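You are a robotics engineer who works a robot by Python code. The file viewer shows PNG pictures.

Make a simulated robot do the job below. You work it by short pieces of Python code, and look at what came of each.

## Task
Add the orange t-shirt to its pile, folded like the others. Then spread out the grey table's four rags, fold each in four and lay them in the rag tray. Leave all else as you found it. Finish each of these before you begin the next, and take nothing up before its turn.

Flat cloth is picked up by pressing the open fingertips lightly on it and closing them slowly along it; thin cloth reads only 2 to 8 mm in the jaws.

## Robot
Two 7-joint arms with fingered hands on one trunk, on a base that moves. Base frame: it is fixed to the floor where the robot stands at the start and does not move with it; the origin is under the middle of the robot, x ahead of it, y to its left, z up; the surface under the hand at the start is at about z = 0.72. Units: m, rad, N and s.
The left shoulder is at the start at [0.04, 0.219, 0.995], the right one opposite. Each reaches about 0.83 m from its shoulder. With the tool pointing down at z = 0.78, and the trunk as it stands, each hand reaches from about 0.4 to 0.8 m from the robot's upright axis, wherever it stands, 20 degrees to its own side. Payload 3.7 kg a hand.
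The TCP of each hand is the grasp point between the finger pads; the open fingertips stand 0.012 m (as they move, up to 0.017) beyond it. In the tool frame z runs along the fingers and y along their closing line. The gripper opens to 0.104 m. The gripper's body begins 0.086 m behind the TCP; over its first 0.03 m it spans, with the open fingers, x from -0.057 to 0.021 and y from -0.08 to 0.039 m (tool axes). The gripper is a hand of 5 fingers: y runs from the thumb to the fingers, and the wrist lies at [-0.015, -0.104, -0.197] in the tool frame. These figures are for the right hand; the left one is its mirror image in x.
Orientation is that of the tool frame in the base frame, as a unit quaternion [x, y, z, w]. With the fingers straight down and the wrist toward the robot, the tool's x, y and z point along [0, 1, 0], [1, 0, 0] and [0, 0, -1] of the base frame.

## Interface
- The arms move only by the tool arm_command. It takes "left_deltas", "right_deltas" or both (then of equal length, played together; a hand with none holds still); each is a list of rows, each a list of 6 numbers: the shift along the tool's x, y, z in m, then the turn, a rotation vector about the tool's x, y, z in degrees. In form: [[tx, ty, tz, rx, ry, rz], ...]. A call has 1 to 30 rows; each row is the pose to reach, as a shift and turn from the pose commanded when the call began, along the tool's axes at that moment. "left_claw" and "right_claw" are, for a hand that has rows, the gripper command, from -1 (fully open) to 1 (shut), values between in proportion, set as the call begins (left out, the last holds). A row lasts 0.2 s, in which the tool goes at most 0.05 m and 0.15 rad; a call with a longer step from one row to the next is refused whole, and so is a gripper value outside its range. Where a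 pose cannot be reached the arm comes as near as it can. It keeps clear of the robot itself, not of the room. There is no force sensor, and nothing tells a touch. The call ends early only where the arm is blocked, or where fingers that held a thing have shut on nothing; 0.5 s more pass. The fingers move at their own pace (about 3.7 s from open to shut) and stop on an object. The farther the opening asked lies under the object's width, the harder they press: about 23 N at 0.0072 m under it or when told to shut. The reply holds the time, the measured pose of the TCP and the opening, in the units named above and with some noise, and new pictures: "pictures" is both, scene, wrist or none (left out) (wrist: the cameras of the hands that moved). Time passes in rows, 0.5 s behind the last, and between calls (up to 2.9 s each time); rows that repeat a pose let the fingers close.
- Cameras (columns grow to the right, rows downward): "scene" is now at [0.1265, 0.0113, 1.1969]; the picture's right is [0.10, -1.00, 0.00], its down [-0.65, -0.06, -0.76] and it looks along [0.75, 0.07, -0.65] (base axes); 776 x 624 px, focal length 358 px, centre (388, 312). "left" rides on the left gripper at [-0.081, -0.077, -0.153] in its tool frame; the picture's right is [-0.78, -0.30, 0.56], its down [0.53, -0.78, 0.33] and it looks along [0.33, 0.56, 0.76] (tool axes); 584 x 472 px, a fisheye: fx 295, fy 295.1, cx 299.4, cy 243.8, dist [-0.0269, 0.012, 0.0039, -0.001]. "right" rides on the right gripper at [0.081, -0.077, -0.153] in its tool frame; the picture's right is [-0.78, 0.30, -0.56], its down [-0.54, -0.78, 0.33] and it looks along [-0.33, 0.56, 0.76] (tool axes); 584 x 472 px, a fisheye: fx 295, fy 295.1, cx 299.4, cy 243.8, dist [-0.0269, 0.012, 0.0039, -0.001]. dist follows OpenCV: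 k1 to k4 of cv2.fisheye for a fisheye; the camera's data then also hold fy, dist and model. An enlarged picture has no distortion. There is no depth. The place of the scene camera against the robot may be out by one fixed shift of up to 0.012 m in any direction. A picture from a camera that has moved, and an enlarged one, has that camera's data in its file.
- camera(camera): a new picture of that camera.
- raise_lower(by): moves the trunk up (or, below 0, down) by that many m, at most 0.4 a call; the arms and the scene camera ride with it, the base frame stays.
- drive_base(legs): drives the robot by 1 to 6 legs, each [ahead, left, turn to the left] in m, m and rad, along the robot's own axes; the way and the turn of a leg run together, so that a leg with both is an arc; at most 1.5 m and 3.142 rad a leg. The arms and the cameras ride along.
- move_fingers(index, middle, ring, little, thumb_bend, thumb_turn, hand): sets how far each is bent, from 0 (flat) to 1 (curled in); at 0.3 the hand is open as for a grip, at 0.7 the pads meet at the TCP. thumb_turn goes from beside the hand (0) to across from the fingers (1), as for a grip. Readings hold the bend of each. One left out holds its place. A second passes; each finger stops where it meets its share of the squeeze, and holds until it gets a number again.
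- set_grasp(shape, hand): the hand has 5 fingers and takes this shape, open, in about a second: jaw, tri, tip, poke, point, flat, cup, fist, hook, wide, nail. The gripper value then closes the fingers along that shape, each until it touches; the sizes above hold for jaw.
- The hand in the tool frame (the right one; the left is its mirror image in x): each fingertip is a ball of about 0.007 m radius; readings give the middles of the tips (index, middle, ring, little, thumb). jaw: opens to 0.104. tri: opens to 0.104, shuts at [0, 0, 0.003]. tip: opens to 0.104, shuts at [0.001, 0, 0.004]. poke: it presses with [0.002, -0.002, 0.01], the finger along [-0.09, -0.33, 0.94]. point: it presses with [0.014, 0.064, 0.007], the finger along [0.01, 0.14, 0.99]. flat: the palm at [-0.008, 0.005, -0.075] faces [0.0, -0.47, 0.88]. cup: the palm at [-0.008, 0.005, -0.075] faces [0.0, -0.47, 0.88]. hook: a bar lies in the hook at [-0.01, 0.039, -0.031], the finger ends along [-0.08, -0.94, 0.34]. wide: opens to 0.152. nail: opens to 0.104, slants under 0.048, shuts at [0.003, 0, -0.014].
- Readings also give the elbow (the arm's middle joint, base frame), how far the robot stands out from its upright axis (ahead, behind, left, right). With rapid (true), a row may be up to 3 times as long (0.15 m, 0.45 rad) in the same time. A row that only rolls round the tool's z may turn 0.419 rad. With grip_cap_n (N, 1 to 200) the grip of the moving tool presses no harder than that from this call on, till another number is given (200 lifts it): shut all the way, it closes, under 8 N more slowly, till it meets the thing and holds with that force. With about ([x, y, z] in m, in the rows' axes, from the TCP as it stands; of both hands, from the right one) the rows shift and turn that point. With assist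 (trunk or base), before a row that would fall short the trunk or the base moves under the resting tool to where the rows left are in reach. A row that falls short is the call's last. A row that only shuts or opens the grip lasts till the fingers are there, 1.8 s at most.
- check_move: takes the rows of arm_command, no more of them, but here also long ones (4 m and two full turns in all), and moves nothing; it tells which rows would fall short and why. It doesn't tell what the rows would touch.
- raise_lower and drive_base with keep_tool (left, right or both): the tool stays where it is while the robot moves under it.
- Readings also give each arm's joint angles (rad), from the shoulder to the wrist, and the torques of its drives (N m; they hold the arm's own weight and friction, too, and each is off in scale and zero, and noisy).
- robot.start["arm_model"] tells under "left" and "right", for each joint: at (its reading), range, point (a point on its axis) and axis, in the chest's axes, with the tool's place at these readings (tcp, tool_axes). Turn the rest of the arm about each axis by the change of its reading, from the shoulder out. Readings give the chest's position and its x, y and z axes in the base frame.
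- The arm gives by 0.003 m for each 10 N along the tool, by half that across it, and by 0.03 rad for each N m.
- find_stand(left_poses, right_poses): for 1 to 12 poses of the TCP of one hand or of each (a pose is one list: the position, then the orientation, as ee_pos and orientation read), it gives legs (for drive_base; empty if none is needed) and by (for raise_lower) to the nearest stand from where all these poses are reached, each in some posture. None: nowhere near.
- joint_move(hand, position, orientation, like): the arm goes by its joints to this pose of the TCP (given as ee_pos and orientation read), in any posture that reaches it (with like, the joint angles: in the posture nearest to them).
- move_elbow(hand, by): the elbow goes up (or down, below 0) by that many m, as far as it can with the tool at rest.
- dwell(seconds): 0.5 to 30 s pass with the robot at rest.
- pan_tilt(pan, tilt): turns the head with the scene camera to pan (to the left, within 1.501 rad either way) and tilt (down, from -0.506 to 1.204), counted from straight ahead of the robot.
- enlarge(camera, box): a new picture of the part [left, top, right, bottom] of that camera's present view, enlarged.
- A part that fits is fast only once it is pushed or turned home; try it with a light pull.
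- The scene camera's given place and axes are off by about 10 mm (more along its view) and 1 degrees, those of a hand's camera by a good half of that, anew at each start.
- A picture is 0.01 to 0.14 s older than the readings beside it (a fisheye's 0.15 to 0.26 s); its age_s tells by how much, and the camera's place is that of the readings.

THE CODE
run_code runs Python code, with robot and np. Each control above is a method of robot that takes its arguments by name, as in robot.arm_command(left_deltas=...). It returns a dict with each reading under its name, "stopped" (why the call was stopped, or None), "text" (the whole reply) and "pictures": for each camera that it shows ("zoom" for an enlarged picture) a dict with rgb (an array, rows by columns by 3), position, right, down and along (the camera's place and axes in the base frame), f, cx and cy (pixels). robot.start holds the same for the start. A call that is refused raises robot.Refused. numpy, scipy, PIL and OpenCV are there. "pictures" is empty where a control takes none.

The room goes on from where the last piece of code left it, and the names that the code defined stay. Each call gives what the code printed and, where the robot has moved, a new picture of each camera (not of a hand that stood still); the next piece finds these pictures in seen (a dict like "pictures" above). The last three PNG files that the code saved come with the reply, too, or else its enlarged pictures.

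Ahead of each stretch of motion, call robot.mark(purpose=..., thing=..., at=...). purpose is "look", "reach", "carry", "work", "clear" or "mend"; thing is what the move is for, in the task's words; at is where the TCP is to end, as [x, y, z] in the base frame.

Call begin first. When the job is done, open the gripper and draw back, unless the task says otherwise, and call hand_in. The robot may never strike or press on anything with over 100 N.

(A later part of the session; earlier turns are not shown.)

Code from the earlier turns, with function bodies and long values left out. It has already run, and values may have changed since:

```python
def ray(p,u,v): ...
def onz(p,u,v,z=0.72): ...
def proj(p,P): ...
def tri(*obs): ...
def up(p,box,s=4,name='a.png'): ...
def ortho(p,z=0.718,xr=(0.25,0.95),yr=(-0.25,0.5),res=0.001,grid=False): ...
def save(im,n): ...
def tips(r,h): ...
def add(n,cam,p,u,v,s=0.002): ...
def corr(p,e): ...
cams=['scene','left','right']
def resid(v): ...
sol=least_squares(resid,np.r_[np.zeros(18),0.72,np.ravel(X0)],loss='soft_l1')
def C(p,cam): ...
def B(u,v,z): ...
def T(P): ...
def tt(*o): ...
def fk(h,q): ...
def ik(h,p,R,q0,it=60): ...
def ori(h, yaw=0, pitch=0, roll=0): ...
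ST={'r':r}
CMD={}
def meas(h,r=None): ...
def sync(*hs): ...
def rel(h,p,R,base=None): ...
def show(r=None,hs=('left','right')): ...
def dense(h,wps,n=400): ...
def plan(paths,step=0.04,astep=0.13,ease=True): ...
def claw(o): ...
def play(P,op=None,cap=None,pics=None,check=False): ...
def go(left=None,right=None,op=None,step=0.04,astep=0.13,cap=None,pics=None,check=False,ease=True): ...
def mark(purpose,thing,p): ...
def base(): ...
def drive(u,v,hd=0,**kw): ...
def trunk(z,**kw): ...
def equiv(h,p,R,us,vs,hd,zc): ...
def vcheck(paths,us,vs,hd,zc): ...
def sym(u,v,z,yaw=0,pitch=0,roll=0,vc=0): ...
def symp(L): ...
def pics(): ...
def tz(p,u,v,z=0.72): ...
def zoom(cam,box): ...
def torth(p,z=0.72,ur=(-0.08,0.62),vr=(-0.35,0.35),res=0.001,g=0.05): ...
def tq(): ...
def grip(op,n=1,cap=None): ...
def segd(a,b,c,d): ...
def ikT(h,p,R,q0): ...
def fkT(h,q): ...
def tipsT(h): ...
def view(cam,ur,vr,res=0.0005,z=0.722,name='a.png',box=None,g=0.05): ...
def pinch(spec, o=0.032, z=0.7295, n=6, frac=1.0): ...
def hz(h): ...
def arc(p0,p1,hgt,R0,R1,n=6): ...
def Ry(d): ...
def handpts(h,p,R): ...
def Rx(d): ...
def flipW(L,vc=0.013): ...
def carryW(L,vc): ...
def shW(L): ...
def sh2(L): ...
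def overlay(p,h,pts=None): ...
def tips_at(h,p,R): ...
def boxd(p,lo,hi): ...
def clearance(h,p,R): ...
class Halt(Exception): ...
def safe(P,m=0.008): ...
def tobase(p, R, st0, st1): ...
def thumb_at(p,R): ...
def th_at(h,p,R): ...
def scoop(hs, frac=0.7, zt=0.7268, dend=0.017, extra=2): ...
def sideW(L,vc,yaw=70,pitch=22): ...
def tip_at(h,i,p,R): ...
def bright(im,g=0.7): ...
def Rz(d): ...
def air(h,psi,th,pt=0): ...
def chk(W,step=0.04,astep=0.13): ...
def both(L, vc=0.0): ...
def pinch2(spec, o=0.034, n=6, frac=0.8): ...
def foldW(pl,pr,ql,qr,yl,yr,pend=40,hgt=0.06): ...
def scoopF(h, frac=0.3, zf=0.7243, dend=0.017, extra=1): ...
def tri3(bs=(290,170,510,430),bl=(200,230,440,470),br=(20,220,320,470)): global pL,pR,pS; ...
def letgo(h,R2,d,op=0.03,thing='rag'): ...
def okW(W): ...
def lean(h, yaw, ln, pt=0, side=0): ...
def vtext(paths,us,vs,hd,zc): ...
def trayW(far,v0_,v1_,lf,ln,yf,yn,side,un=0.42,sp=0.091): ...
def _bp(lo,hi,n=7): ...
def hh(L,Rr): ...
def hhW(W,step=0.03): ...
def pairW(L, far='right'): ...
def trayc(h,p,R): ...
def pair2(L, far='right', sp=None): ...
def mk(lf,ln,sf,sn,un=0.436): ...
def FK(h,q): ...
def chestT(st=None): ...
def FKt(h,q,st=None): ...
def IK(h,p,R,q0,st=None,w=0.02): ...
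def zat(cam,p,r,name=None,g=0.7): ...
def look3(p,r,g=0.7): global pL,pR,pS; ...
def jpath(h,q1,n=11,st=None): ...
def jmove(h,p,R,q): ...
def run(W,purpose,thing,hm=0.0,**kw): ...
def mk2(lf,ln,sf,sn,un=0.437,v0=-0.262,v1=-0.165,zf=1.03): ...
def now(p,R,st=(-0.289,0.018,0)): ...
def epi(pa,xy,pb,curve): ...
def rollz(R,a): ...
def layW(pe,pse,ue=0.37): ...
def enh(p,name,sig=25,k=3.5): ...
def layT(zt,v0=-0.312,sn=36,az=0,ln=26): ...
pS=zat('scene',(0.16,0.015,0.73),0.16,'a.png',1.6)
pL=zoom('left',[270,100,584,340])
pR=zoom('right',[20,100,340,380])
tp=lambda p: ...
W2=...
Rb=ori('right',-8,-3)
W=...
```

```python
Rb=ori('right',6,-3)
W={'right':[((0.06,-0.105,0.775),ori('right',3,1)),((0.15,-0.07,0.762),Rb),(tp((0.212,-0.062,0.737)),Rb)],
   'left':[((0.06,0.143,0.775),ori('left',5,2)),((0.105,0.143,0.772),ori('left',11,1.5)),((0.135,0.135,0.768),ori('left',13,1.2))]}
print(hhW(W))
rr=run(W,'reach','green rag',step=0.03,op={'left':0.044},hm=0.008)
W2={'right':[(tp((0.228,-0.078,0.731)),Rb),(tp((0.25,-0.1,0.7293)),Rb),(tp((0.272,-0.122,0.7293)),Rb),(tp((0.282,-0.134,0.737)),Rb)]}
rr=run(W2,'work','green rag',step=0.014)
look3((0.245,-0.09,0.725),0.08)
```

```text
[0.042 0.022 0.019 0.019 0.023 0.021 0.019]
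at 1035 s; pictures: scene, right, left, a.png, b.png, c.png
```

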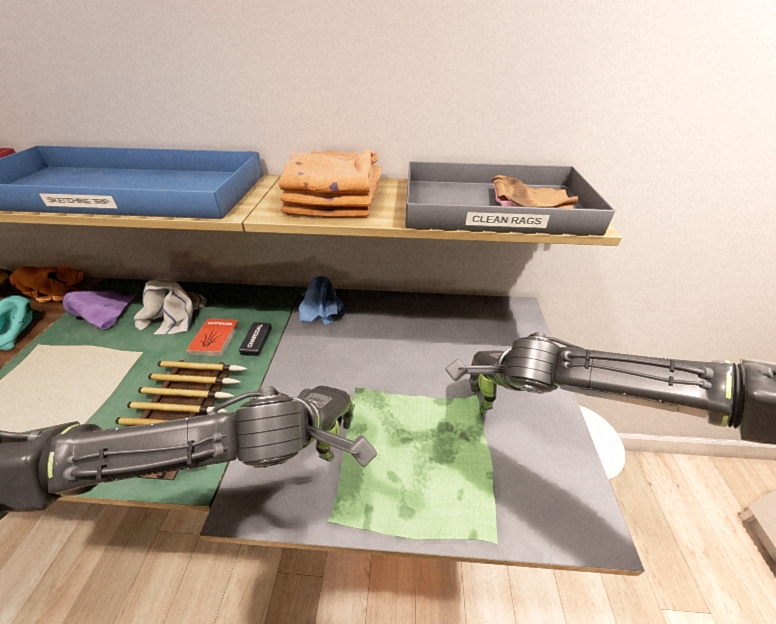

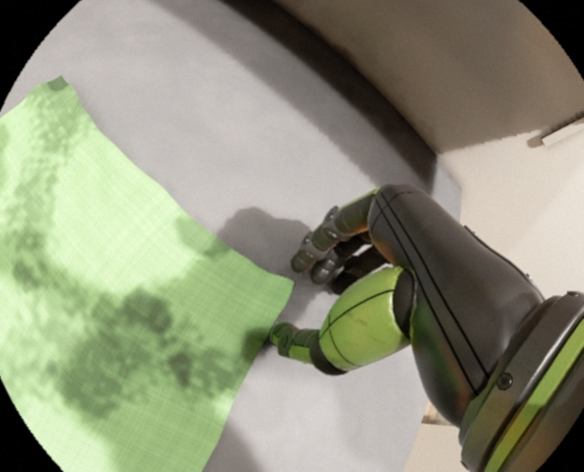

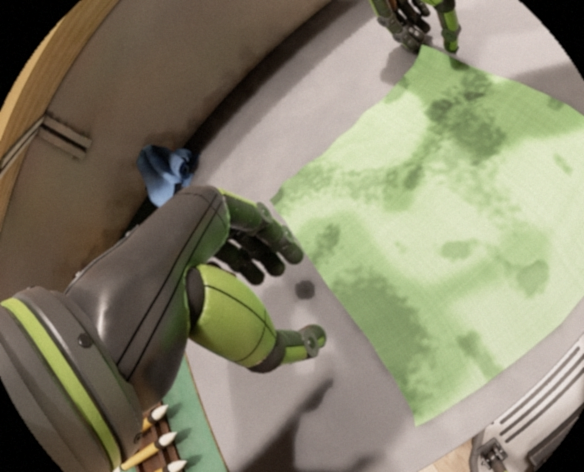

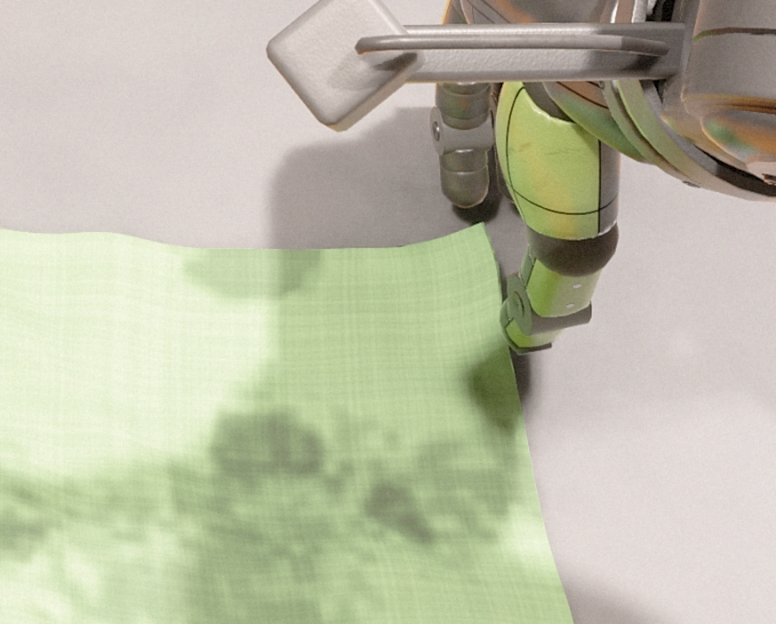

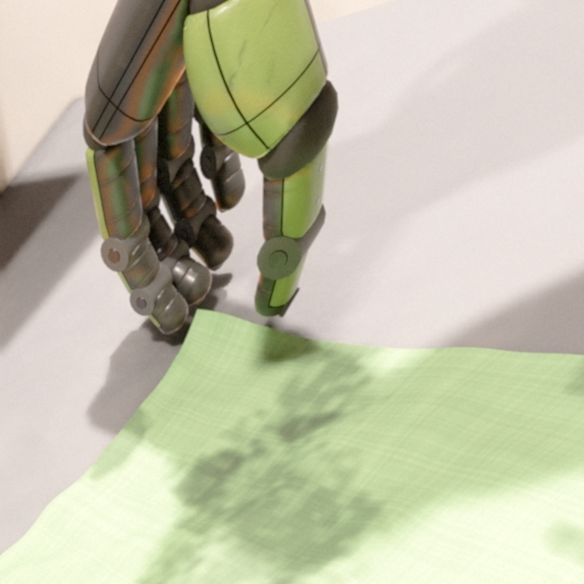

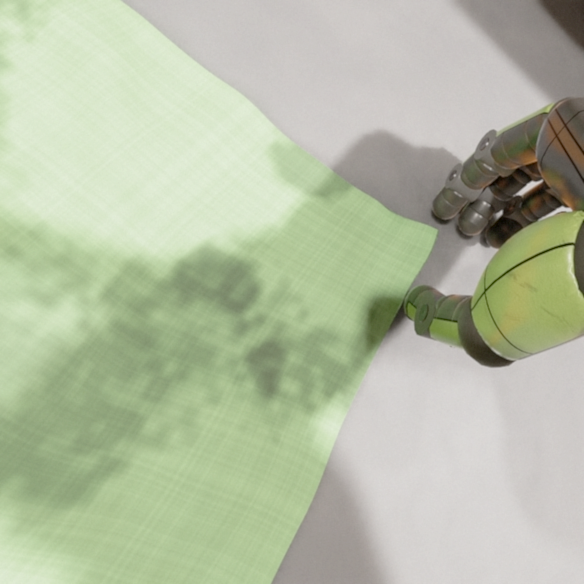

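```python
look3((0.15,0.005,0.72),0.18)
```

```text
at 1035 s; pictures: a.png, b.png, c.png
```

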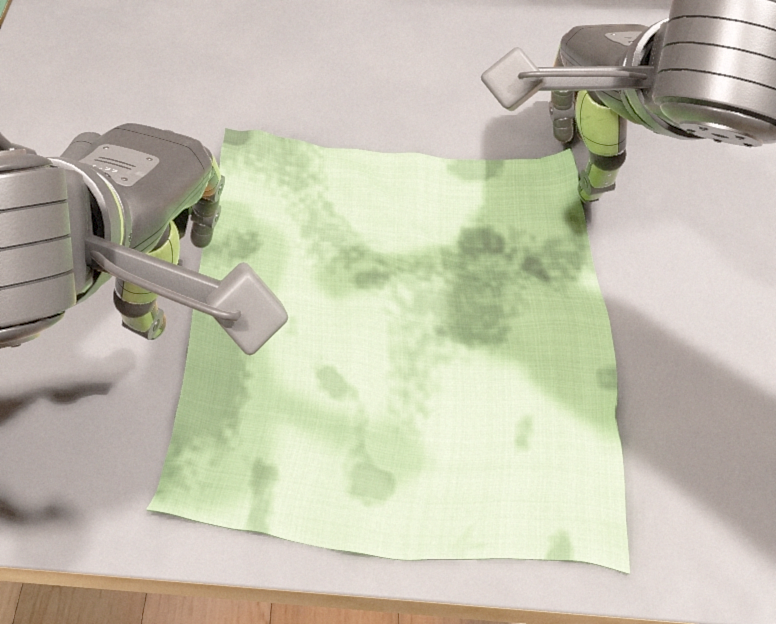

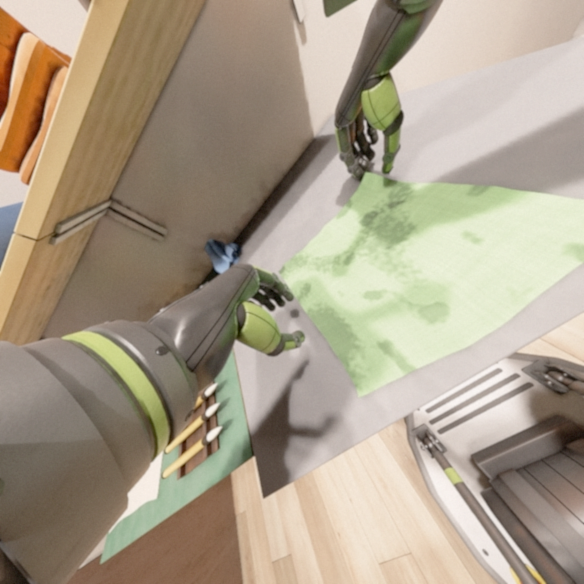

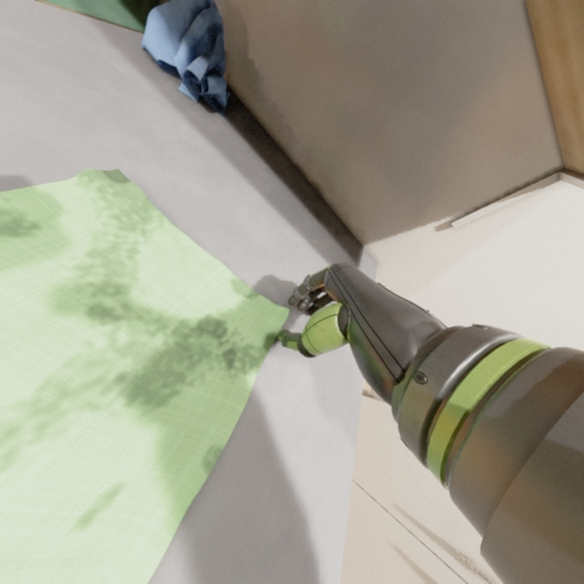

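```python
E={}
for n,(x,y) in dict(FL=(225,129),FR=(571,150),NL=(148,510),NR=(629,573),Lm=(194,300),Rm=(611,330),Fm=(400,153),Nm=(385,559)).items():
    E[n]=tz(pS,x,y,0.72);print(n,np.round(E[n],4))
print('L mid',(E['FL']+E['NL'])/2,'R mid',(E['FR']+E['NR'])/2,'C',(E['Fm']+E['Nm'])/2)
print(tt((pS,148,510),(pL,360,396)),tt((pS,571,150),(pR,289,309),(pL,366,173)),tt((pS,225,129),(pL,281,270),(pR,118,170)))
```

```text
FL [0.2814 0.1255 0.72  ]
FR [ 0.2813 -0.1213  0.72  ]
NL [0.0296 0.1315 0.72  ]
NR [ 0.018  -0.1195  0.72  ]
Lm [0.1495 0.1264 0.72  ]
Rm [ 0.1487 -0.1297  0.72  ]
Fm [ 0.2698 -0.0004  0.72  ]
Nm [0.0155 0.0052 0.72  ]
L mid [0.1555 0.1285 0.72  ] R mid [ 0.1497 -0.1204  0.72  ] C [0.1426 0.0024 0.72  ]
(array([0.0273, 0.1305, 0.727 ]), array([0.0002, 0.0002])) (array([ 0.2731, -0.1187,  0.7299]), array([0.0005, 0.0004, 0.0002])) (array([0.2854, 0.1246, 0.7126]), array([0.0022, 0.0036, 0.0014]))
at 1035 s; pictures: none, as the robot has not moved
```

```python
VC=-0.001
RL=ori('left',13,1.2);RR=ori('right',13,1.2)
pl=np.array([0.152,0.1035]);pr=np.array([0.146,-0.1065])
W={'right':[((0.245,-0.125,0.762),ori('right',8,-1)),((0.17,-0.11,0.762),RR),((*pr,0.745),RR)],
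   'left':[((0.14,0.128,0.766),RL),((0.149,0.11,0.758),RL),((*pl,0.743),RL)]}
print(hhW(W))
rr=run(W,'reach','green rag',step=0.025,op={'left':0.044,'right':0.044},hm=0.004)
look3((0.15,0.0,0.72),0.16)
```

```text
[0.105 0.08  0.052 0.028 0.015 0.011]
Traceback (most recent call last):
  File "code464", line 8, in <module>
    look3((0.15,0.0,0.72),0.16)
    ~~~~~^^^^^^^^^^^^^^^^^^^^^^
  File "code272", line 11, in look3
    pS=zat('scene',p,r,'a.png',g);pL=zat('left',p,r,'b.png',g);pR=zat('right',p,r,'c.png',g)
  File "code272", line 4, in zat
    pc=C(robot.camera(camera=cam)['pictures'][cam],cam);P0=B(*p)
  File "code11", line 2, in C
    def C(p,cam): return corr(p,E[cam])
                                ~^^^^^
KeyError: 'scene'
at 1037 s; pictures: scene, right, left
```

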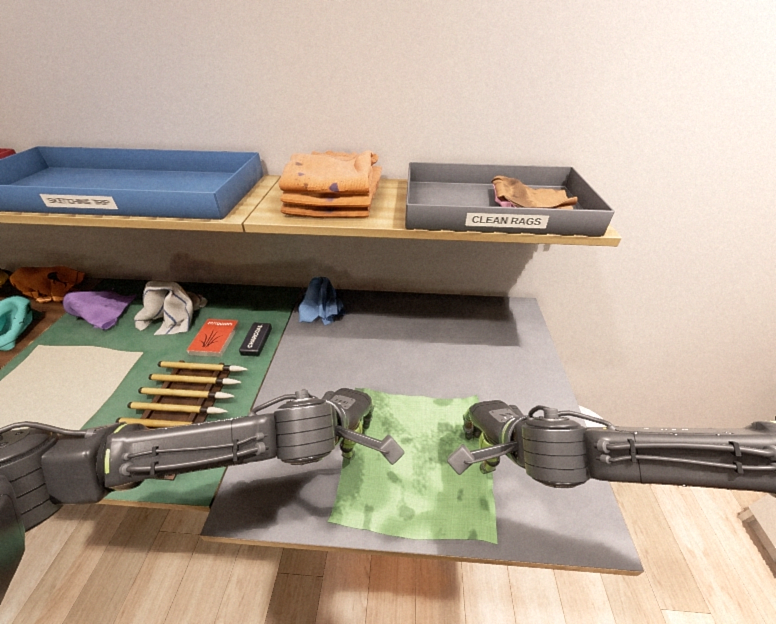

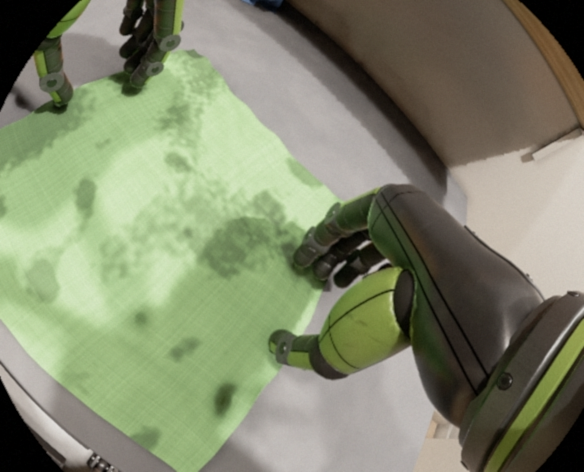

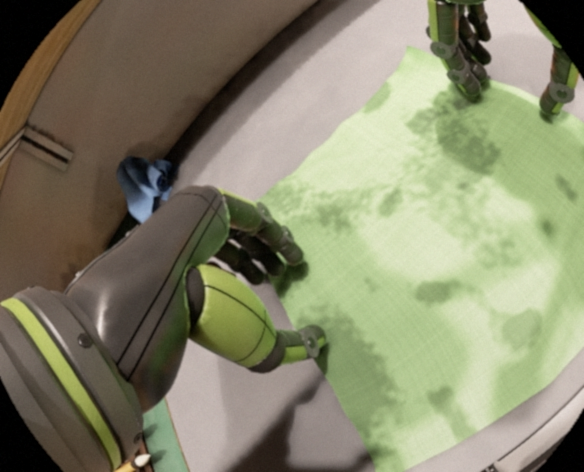

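```python
import gc
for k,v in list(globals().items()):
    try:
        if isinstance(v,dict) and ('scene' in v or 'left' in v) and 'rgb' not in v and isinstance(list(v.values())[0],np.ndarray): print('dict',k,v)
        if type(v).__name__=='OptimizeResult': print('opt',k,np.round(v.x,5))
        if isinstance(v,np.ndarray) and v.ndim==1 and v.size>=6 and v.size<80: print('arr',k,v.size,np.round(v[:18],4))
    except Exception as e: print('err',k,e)
print(pS.keys())
import linecache
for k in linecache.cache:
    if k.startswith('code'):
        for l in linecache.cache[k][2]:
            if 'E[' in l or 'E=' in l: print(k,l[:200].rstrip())
```

```text
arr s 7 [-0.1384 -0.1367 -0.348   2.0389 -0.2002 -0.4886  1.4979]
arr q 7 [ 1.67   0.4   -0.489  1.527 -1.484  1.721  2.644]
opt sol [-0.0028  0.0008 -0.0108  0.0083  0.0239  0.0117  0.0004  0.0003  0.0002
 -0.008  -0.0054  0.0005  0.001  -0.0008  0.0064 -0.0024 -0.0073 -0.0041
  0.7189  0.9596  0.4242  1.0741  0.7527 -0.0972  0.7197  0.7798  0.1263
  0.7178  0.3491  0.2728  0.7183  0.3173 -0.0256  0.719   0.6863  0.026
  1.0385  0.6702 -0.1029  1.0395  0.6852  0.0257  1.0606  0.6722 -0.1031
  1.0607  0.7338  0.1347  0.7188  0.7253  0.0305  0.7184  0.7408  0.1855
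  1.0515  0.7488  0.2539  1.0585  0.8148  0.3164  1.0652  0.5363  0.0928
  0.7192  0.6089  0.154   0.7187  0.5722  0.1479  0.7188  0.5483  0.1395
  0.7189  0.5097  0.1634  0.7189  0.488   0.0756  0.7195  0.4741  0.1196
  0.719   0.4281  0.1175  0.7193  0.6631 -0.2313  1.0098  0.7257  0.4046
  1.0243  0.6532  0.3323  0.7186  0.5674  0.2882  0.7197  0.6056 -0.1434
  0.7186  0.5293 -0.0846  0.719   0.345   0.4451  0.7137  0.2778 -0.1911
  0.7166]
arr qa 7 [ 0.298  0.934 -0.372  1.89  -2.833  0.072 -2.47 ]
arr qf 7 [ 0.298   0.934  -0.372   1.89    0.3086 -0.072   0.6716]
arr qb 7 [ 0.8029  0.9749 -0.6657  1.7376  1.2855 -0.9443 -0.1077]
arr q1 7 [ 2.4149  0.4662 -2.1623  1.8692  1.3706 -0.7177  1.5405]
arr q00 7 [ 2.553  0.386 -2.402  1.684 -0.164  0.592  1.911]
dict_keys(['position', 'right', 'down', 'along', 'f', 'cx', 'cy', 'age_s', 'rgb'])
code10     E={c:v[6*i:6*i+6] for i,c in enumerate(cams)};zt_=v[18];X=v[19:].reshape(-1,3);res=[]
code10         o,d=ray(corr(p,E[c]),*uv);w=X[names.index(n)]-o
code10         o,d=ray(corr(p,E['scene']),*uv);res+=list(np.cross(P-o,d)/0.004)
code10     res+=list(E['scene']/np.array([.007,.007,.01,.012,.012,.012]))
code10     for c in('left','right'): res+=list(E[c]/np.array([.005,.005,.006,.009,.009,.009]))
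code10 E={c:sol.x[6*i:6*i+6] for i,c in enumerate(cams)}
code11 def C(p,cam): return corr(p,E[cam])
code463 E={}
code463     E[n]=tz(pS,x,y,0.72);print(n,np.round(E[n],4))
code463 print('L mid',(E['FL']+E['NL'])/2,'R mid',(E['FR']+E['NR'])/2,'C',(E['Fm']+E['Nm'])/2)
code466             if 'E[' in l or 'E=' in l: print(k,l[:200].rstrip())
at 1037 s; pictures: none, as the robot has not moved
```

```python
print(cams)
E={c:sol.x[6*i:6*i+6].copy() for i,c in enumerate(cams)};E_BACKUP=dict(E)
look3((0.15,0.0,0.72),0.16)
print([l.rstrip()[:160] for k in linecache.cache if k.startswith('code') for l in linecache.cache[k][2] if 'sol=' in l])
```

```text
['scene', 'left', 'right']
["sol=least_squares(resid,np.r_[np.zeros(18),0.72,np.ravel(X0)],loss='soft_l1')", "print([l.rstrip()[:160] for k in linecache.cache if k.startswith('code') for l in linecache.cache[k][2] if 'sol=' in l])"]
at 1037 s; pictures: a.png, b.png, c.png
```

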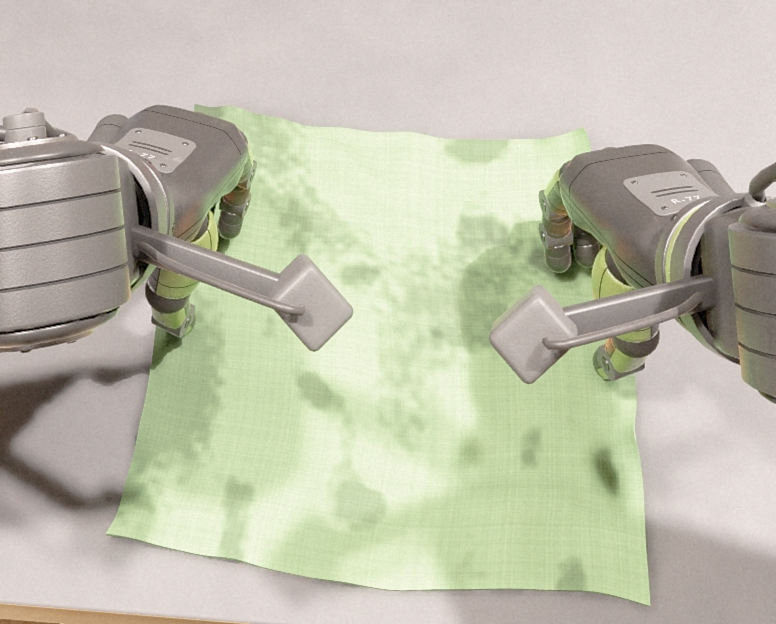

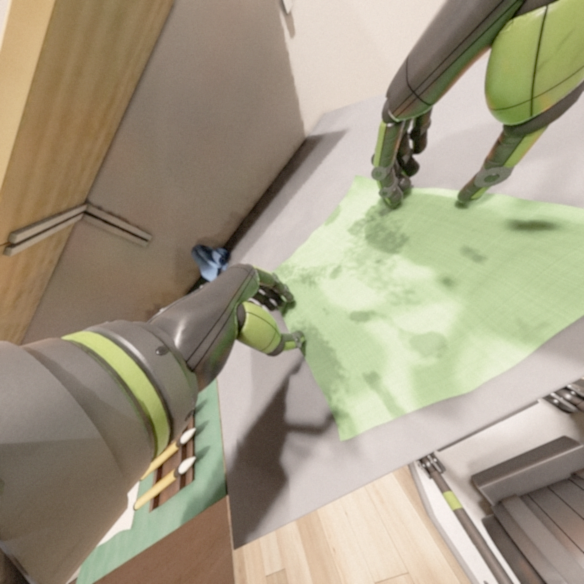

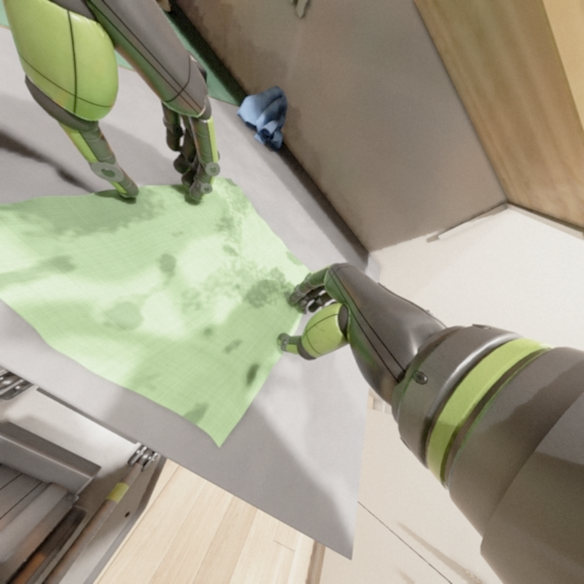

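```python
print('L thumb',tt((pS,178,326),(pR,130,190)),'L idx',tt((pS,229,229),(pR,197,193)))
print('R thumb',tt((pS,610,367),(pL,465,198)),'R idx',tt((pS,559,262),(pL,394,199)))
for h in('left','right'): print(h,np.round(tipsT(h),4) if callable(tipsT) else None)
for n,(x,y) in dict(FL=(195,104),FR=(584,128),NL=(107,533),NR=(650,604),Lm=(153,352),Rm=(636,385),Fm=(400,131),Nm=(385,590)).items(): print(n,np.round(tz(pS,x,y,0.72),4))
print(tt((pS,107,533),(pL,341,440)),tt((pS,650,604),(pR,220,446)),tt((pS,584,128),(pL,356,177)),tt((pS,195,104),(pR,219,178)))
```

```text
L thumb (array([0.1314, 0.1127, 0.7287]), array([0.0016, 0.0016])) L idx (array([0.187 , 0.0912, 0.7352]), array([0.0016, 0.0016]))
R thumb (array([ 0.1254, -0.1154,  0.7243]), array([0.0005, 0.0005])) R idx (array([ 0.1822, -0.0938,  0.7298]), array([0.0006, 0.0006]))
left [[0.1793 0.0911 0.739 ]
 [0.1834 0.1076 0.7388]
 [0.1861 0.1235 0.743 ]
 [0.1915 0.1391 0.7553]
 [0.1238 0.1103 0.7385]]
right [[ 0.1741 -0.0938  0.7406]
 [ 0.1775 -0.1089  0.7398]
 [ 0.182  -0.1267  0.7442]
 [ 0.188  -0.1406  0.7571]
 [ 0.1182 -0.1134  0.7397]]
FL [0.2821 0.1252 0.72  ]
FR [ 0.2817 -0.1211  0.72  ]
NL [0.0301 0.1319 0.72  ]
NR [ 0.0185 -0.1198  0.72  ]
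Lm [0.1188 0.1248 0.72  ]
Rm [ 0.1194 -0.1288  0.72  ]
Fm [ 0.2708 -0.0057  0.72  ]
Nm [0.0156 0.0004 0.72  ]
(array([0.028 , 0.131 , 0.7269]), array([0.0004, 0.0004])) (array([ 0.018 , -0.1194,  0.7217]), array([0., 0.])) (array([ 0.2773, -0.1198,  0.7255]), array([0.0002, 0.0002])) (array([0.2761, 0.1286, 0.7149]), array([0.0086, 0.0086]))
at 1037 s; pictures: none, as the robot has not moved
```

```python
pl=np.array([0.149,0.1025]);pr=np.array([0.143,-0.106])
mark('reach','green rag',(*pr,0.7303))
P=plan({'left':[((*pl,0.735),RL),((*pl,0.7278),RL)],'right':[((*pr,0.7375),RR),((*pr,0.7303),RR)]},0.008,0.1,ease=False)
rr=play(P)
print({h:np.round((meas(h)[0]-CMD[h][0])*1000,1) for h in P})
```

```text
{'left': array([ 0.7, -0.5,  2.4]), 'right': array([1.1, 0.7, 1.8])}
at 1038 s; pictures: scene, right, left
```

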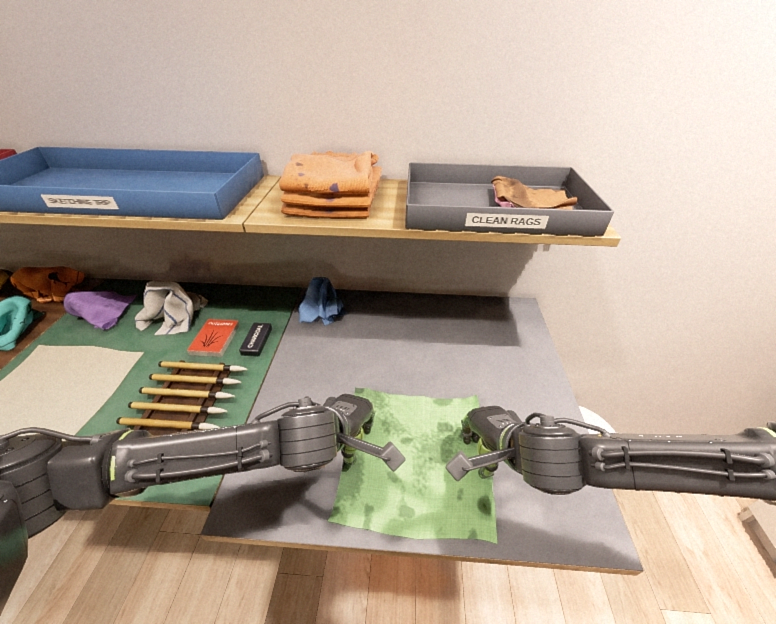

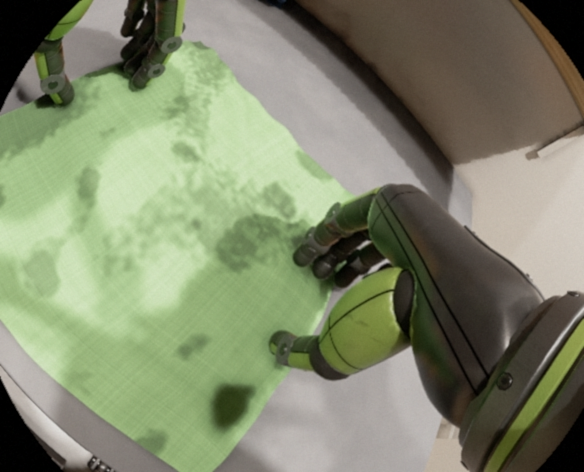

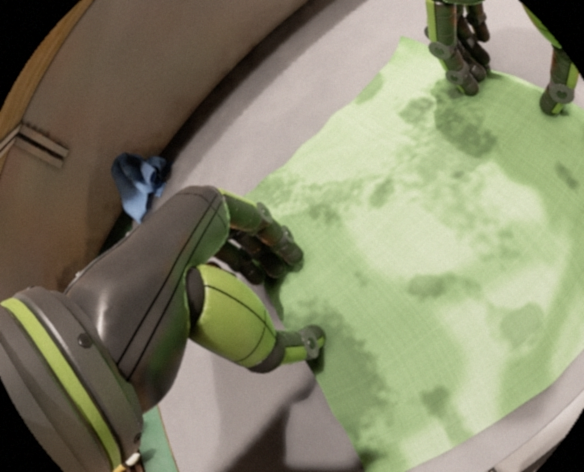

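```python
mark('work','green rag',CMD['right'][0])
rr=play({h:[CMD[h]]*8 for h in('left','right')},{'left':0,'right':0},cap=15)
for h in('left','right'): print(h,np.array(rr[h+'_fingertips'])[[0,1,2,4],1])
look3((0.15,0.0,0.72),0.16)
```

```text
left [ 0.0023  0.0029  0.0001 -0.0111]
right [ 0.0036  0.0034  0.     -0.0114]
at 1042 s; pictures: scene, right, left, a.png, b.png, c.png
```

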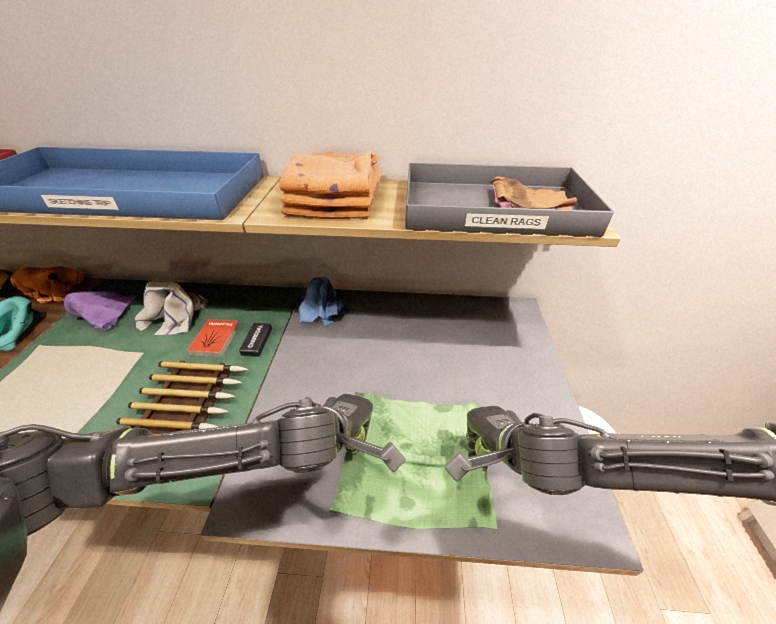

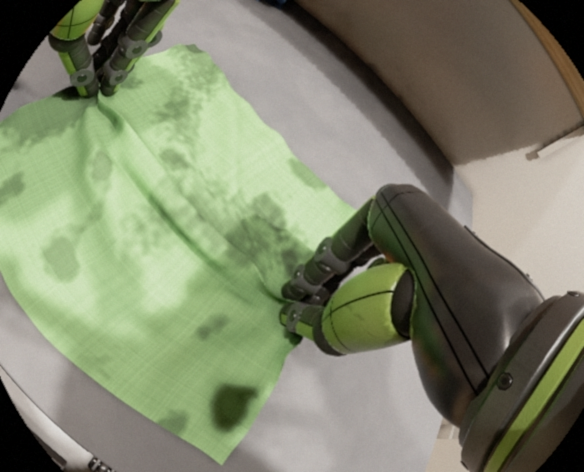

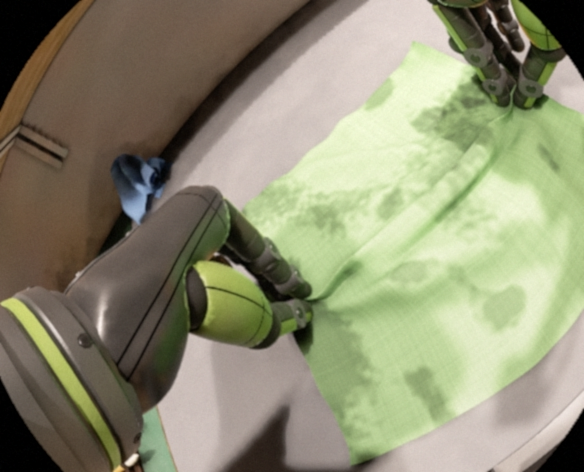

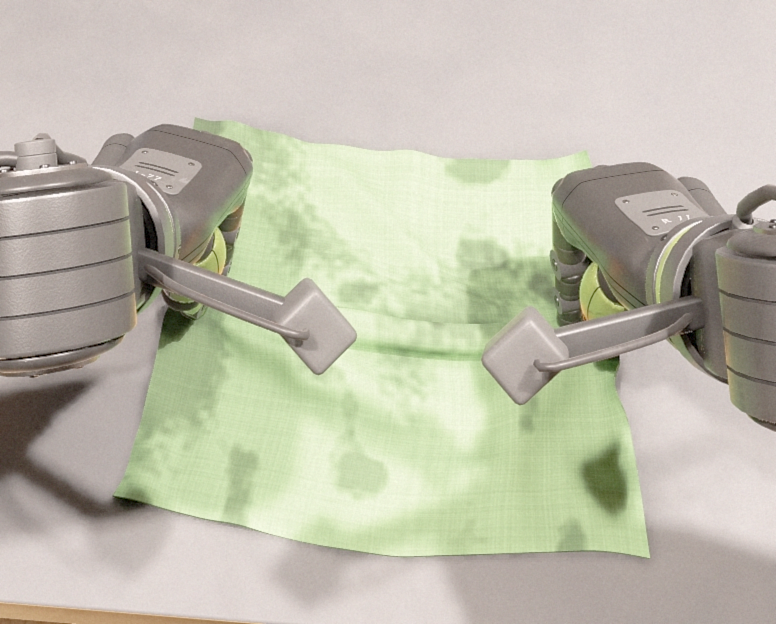

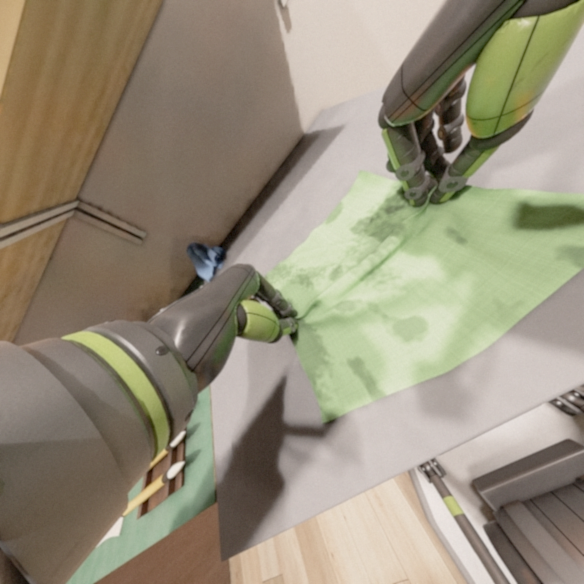

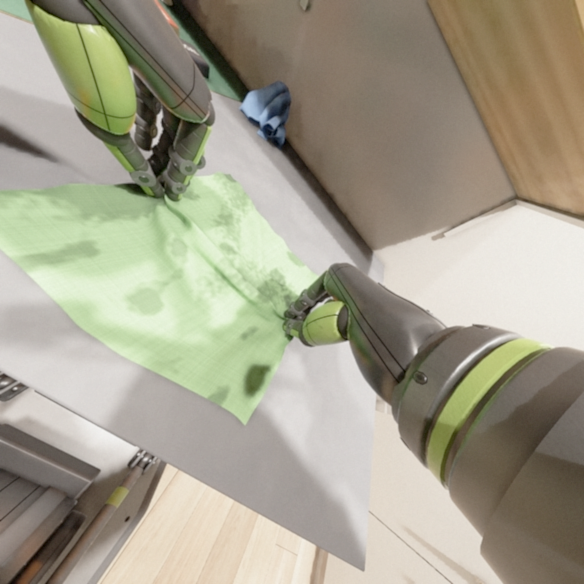

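```python
for n,(x,y) in dict(FL=(194,118),FR=(585,150),NL=(113,495),NR=(650,557)).items(): print(n,np.round(tz(pS,x,y,0.721),4))
def grep(s,ctx=0,last=6):
    out=[]
    for k in sorted([k for k in linecache.cache if k.startswith('code') and k[4:].isdigit()],key=lambda k:int(k[4:])):
        L=linecache.cache[k][2]
        for i,l in enumerate(L):
            if s in l and 'grep(' not in l: out.append(k+': '+''.join(L[max(0,i-ctx):i+ctx+1]).rstrip()[:700])
    print('\n'.join(out[-last:]))
grep('0.31,',1)
```

```text
FL [0.2709 0.1243 0.721 ]
FR [ 0.2647 -0.1199  0.721 ]
NL [0.0464 0.1323 0.721 ]
NR [ 0.0375 -0.1231  0.721 ]
code375: for h in ('left','right'): print(np.array(rr[h+'_fingertips'])[[0,1,4],1],rr[h+'_opening'])
look3((0.31,0.022,0.83),0.13)
code376: 
pS=zat('scene',(0.31,0.022,0.82),0.125,'a.png',0.6)
pL=zoom('left',[280,150,560,380]);save(bright(pL['rgb'],0.7),'b.png')
code395: for h in ('left','right'): print(CMD[h][0],np.array(rr[h+'_fingertips'])[[0,1,4],1],rr[h+'_joint angles'])
pS=zat('scene',(0.47,-0.31,1.1),0.11,'a.png');pL=zat('left',(0.47,-0.31,1.1),0.1,'b.png')
code407: 
pH=np.array([0.31,0.06,1.14]);RH=ori('left',38,10)
for q0 in ([1.0,0.85,-0.7,1.9,0.9,-1.4,0.6],[1.6,0.9,-1.5,1.9,0.9,-0.9,1.0],[0.7,0.6,-0.2,1.9,0.9,-1.7,0.0]):
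code408: q00=np.array(ST['r']['left_joint angles']);res=[]
for pH in ([0.31,0.06,1.14],[0.36,0.03,1.16],[0.42,0.0,1.16],[0.3,0.0,1.18]):
  for yaw,pt in ((38,10),(50,5),(50,25),(65,10),(65,30),(50,45)):
code409: g=np.array([0.4545,-0.0145])
W={'left':[((0.31,0.045,1.135),ori('left',42,12)),((0.42,0.0,1.13),lean('left',54,4,4)),((g[0],g[1],1.075),RG),((g[0],g[1],1.041),RG)]}
chk(W);P=plan(W,0.04,0.12);print(np.min([trayc('left',*x) for x in P['left']],0),trayc('left',*P['left'][-1]))
at 1042 s; pictures: none, as the robot has not moved
```

```python
print('L pinch',tz(pR,166,199,0.722),tz(pL,299,320,0.722),'R pinch',tz(pL,429,205,0.722),tz(pR,289,317,0.722))
print('pL: FR',tz(pL,360,171,0.725),'NL',tz(pL,324,421,0.725),' pR: FL',tz(pR,221,173,0.721),'NR',tz(pR,245,425,0.721))
print('ridge',tz(pS,420,338,0.728),'Fm',tz(pS,410,150,0.721),'Nm',tz(pS,400,556,0.721))
grep('0.325,.106',3,2)
```

```text
L pinch [0.1496 0.095  0.722 ] [0.1428 0.0985 0.722 ] R pinch [ 0.1386 -0.0956  0.722 ] [ 0.1492 -0.1027  0.722 ]
pL: FR [ 0.2636 -0.1234  0.725 ] NL [0.0437 0.13   0.725 ]  pR: FL [0.253  0.1203 0.721 ] NR [ 0.0363 -0.123   0.721 ]
ridge [ 0.1327 -0.0163  0.728 ] Fm [ 0.2567 -0.012   0.721 ] Nm [ 0.0296 -0.0064  0.721 ]
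code378: 
W=both([(0.325,.106,0.868,-6,14,13),(0.285,.106,0.843,-7,13,17),(0.24,.106,0.821,-8,12,22),(0.198,.106,0.798,-9,10,27),(0.167,.106,0.771,-10,8,31),(0.147,.106,0.746,-11,6,34)],VC)
for i,(dz,du) in enumerate([(-0.012,0.004),(-0.017,0.004),(-0.018,0.004),(-0.014,0.005),(-0.007,0.006),(0,0.008)]):
    p,R=W['left'][i];W['left'][i]=(np.array(p)+[du,0,dz],R)
print(hhW(W).min());chk(W)
at 1042 s; pictures: none, as the robot has not moved
```

```python
VC=-0.002
W=both([(0.146,.1047,0.76,-12,2,1.2),(0.15,.1052,0.83,-9,8,2),(0.2,.1055,0.882,-6,13,4),(0.275,.1055,0.893,-5,15,8),(0.335,.1055,0.887,-5,15,10)],VC)
print(hhW(W).min())
rr=run(W,'work','green rag',step=0.025)
for h in('left','right'): print(h,np.array(rr[h+'_fingertips'])[[0,1,2,4],1])
look3((0.335,0.0,0.82),0.14)
```

```text
0.013
left [ 0.0023  0.0016  0.0001 -0.01  ]
right [ 0.0036  0.0034  0.     -0.0114]
at 1046 s; pictures: scene, right, left, a.png, b.png, c.png
```

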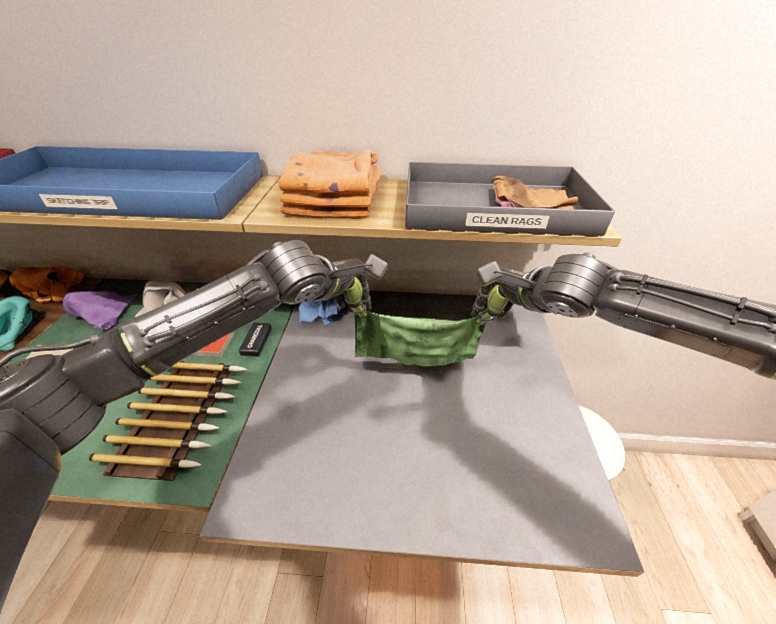

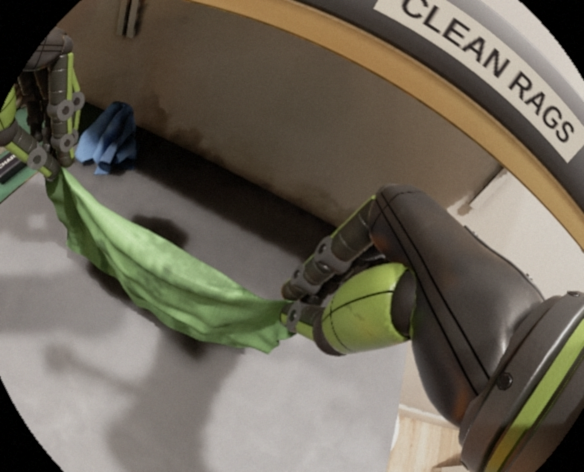

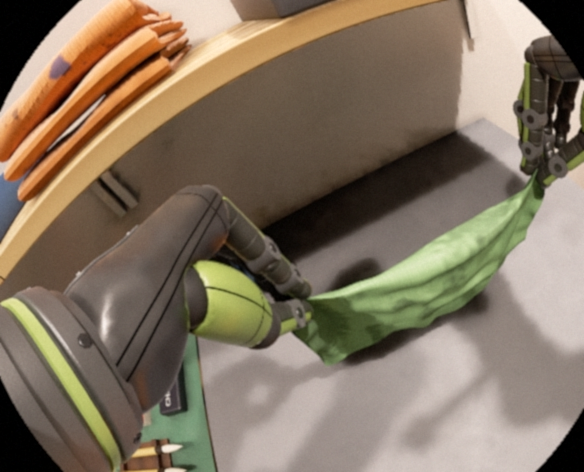

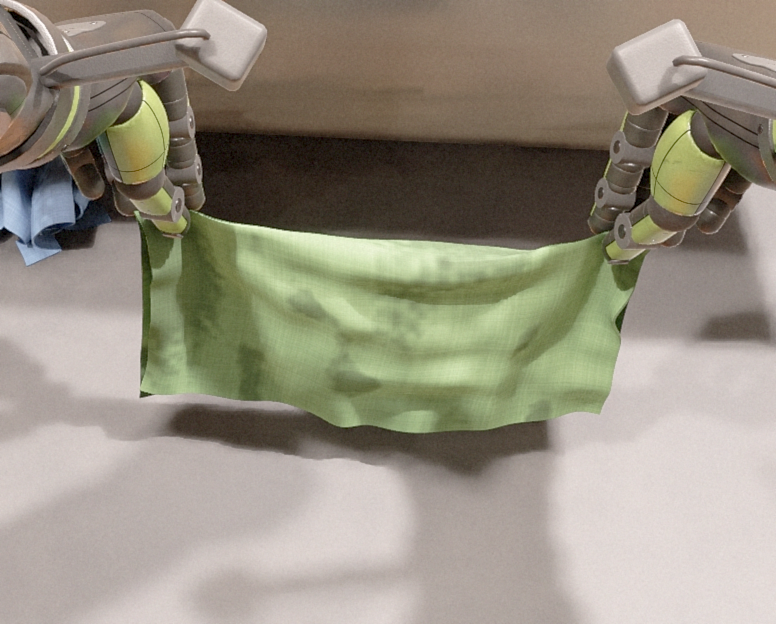

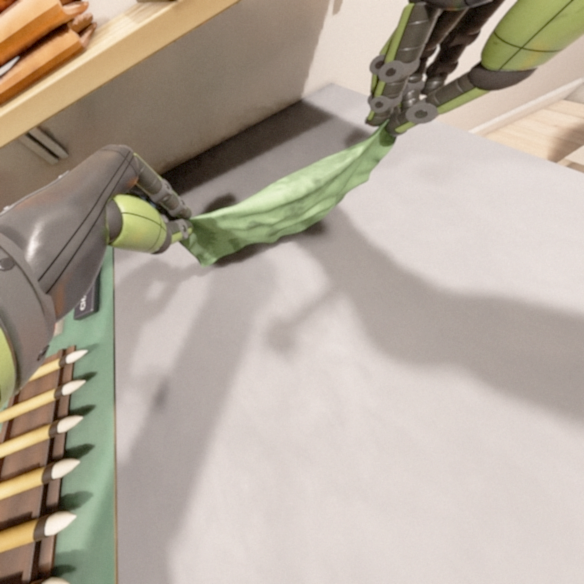

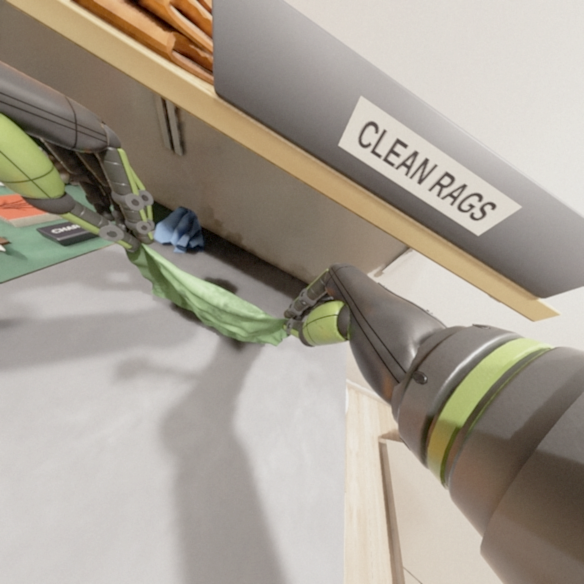

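```python
print(tt((pS,141,391),(pL,207,265)),tt((pS,601,413),(pR,279,347)),tt((pS,601,413),(pL,367,181)))
print(tt((pS,343,427),(pL,272,243)))
W=both([(0.325,.1065,0.868,-6,14,13),(0.285,.107,0.843,-7,13,17),(0.24,.107,0.821,-8,12,22),(0.198,.107,0.798,-9,10,27),(0.167,.107,0.771,-10,8,31),(0.147,.107,0.746,-11,6,34)],VC)
print(hhW(W).min());chk(W)
```

```text
(array([0.3316, 0.1279, 0.7535]), array([0.0038, 0.0038])) (array([ 0.3561, -0.1287,  0.7301]), array([0.0049, 0.0049])) (array([ 0.3361, -0.1208,  0.7607]), array([0.007, 0.007]))
(array([0.3263, 0.0219, 0.7396]), array([0.0012, 0.0012]))
0.055
7 True every row is in reach | left
at 1049 s; pictures: scene
```

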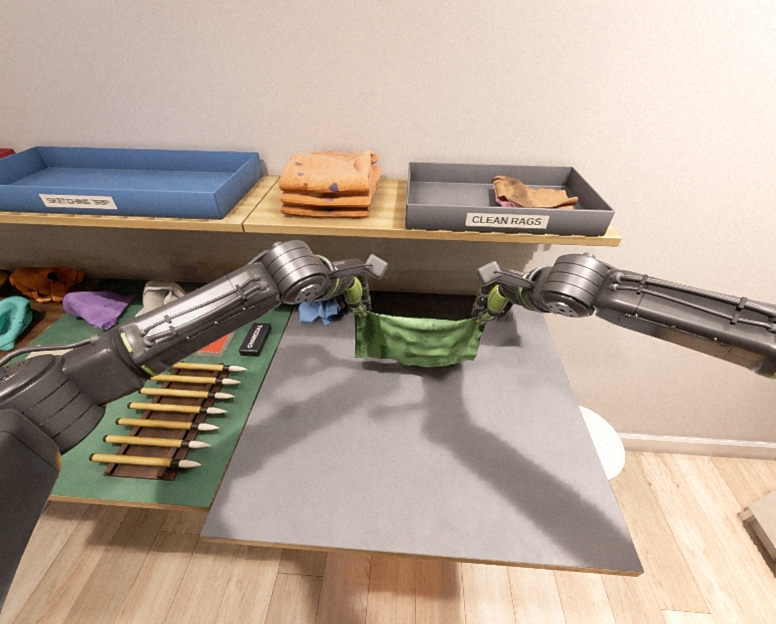

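```python
rr=run(W,'work','green rag',step=0.02)
for h in('left','right'): print(h,np.array(rr[h+'_fingertips'])[[0,1,2,4],1])
look3((0.21,0.0,0.725),0.15)
```

```text
left [ 0.0023  0.0016  0.0001 -0.01  ]
right [ 0.0036  0.0034  0.     -0.0114]
at 1056 s; pictures: scene, right, left, a.png, b.png, c.png
```

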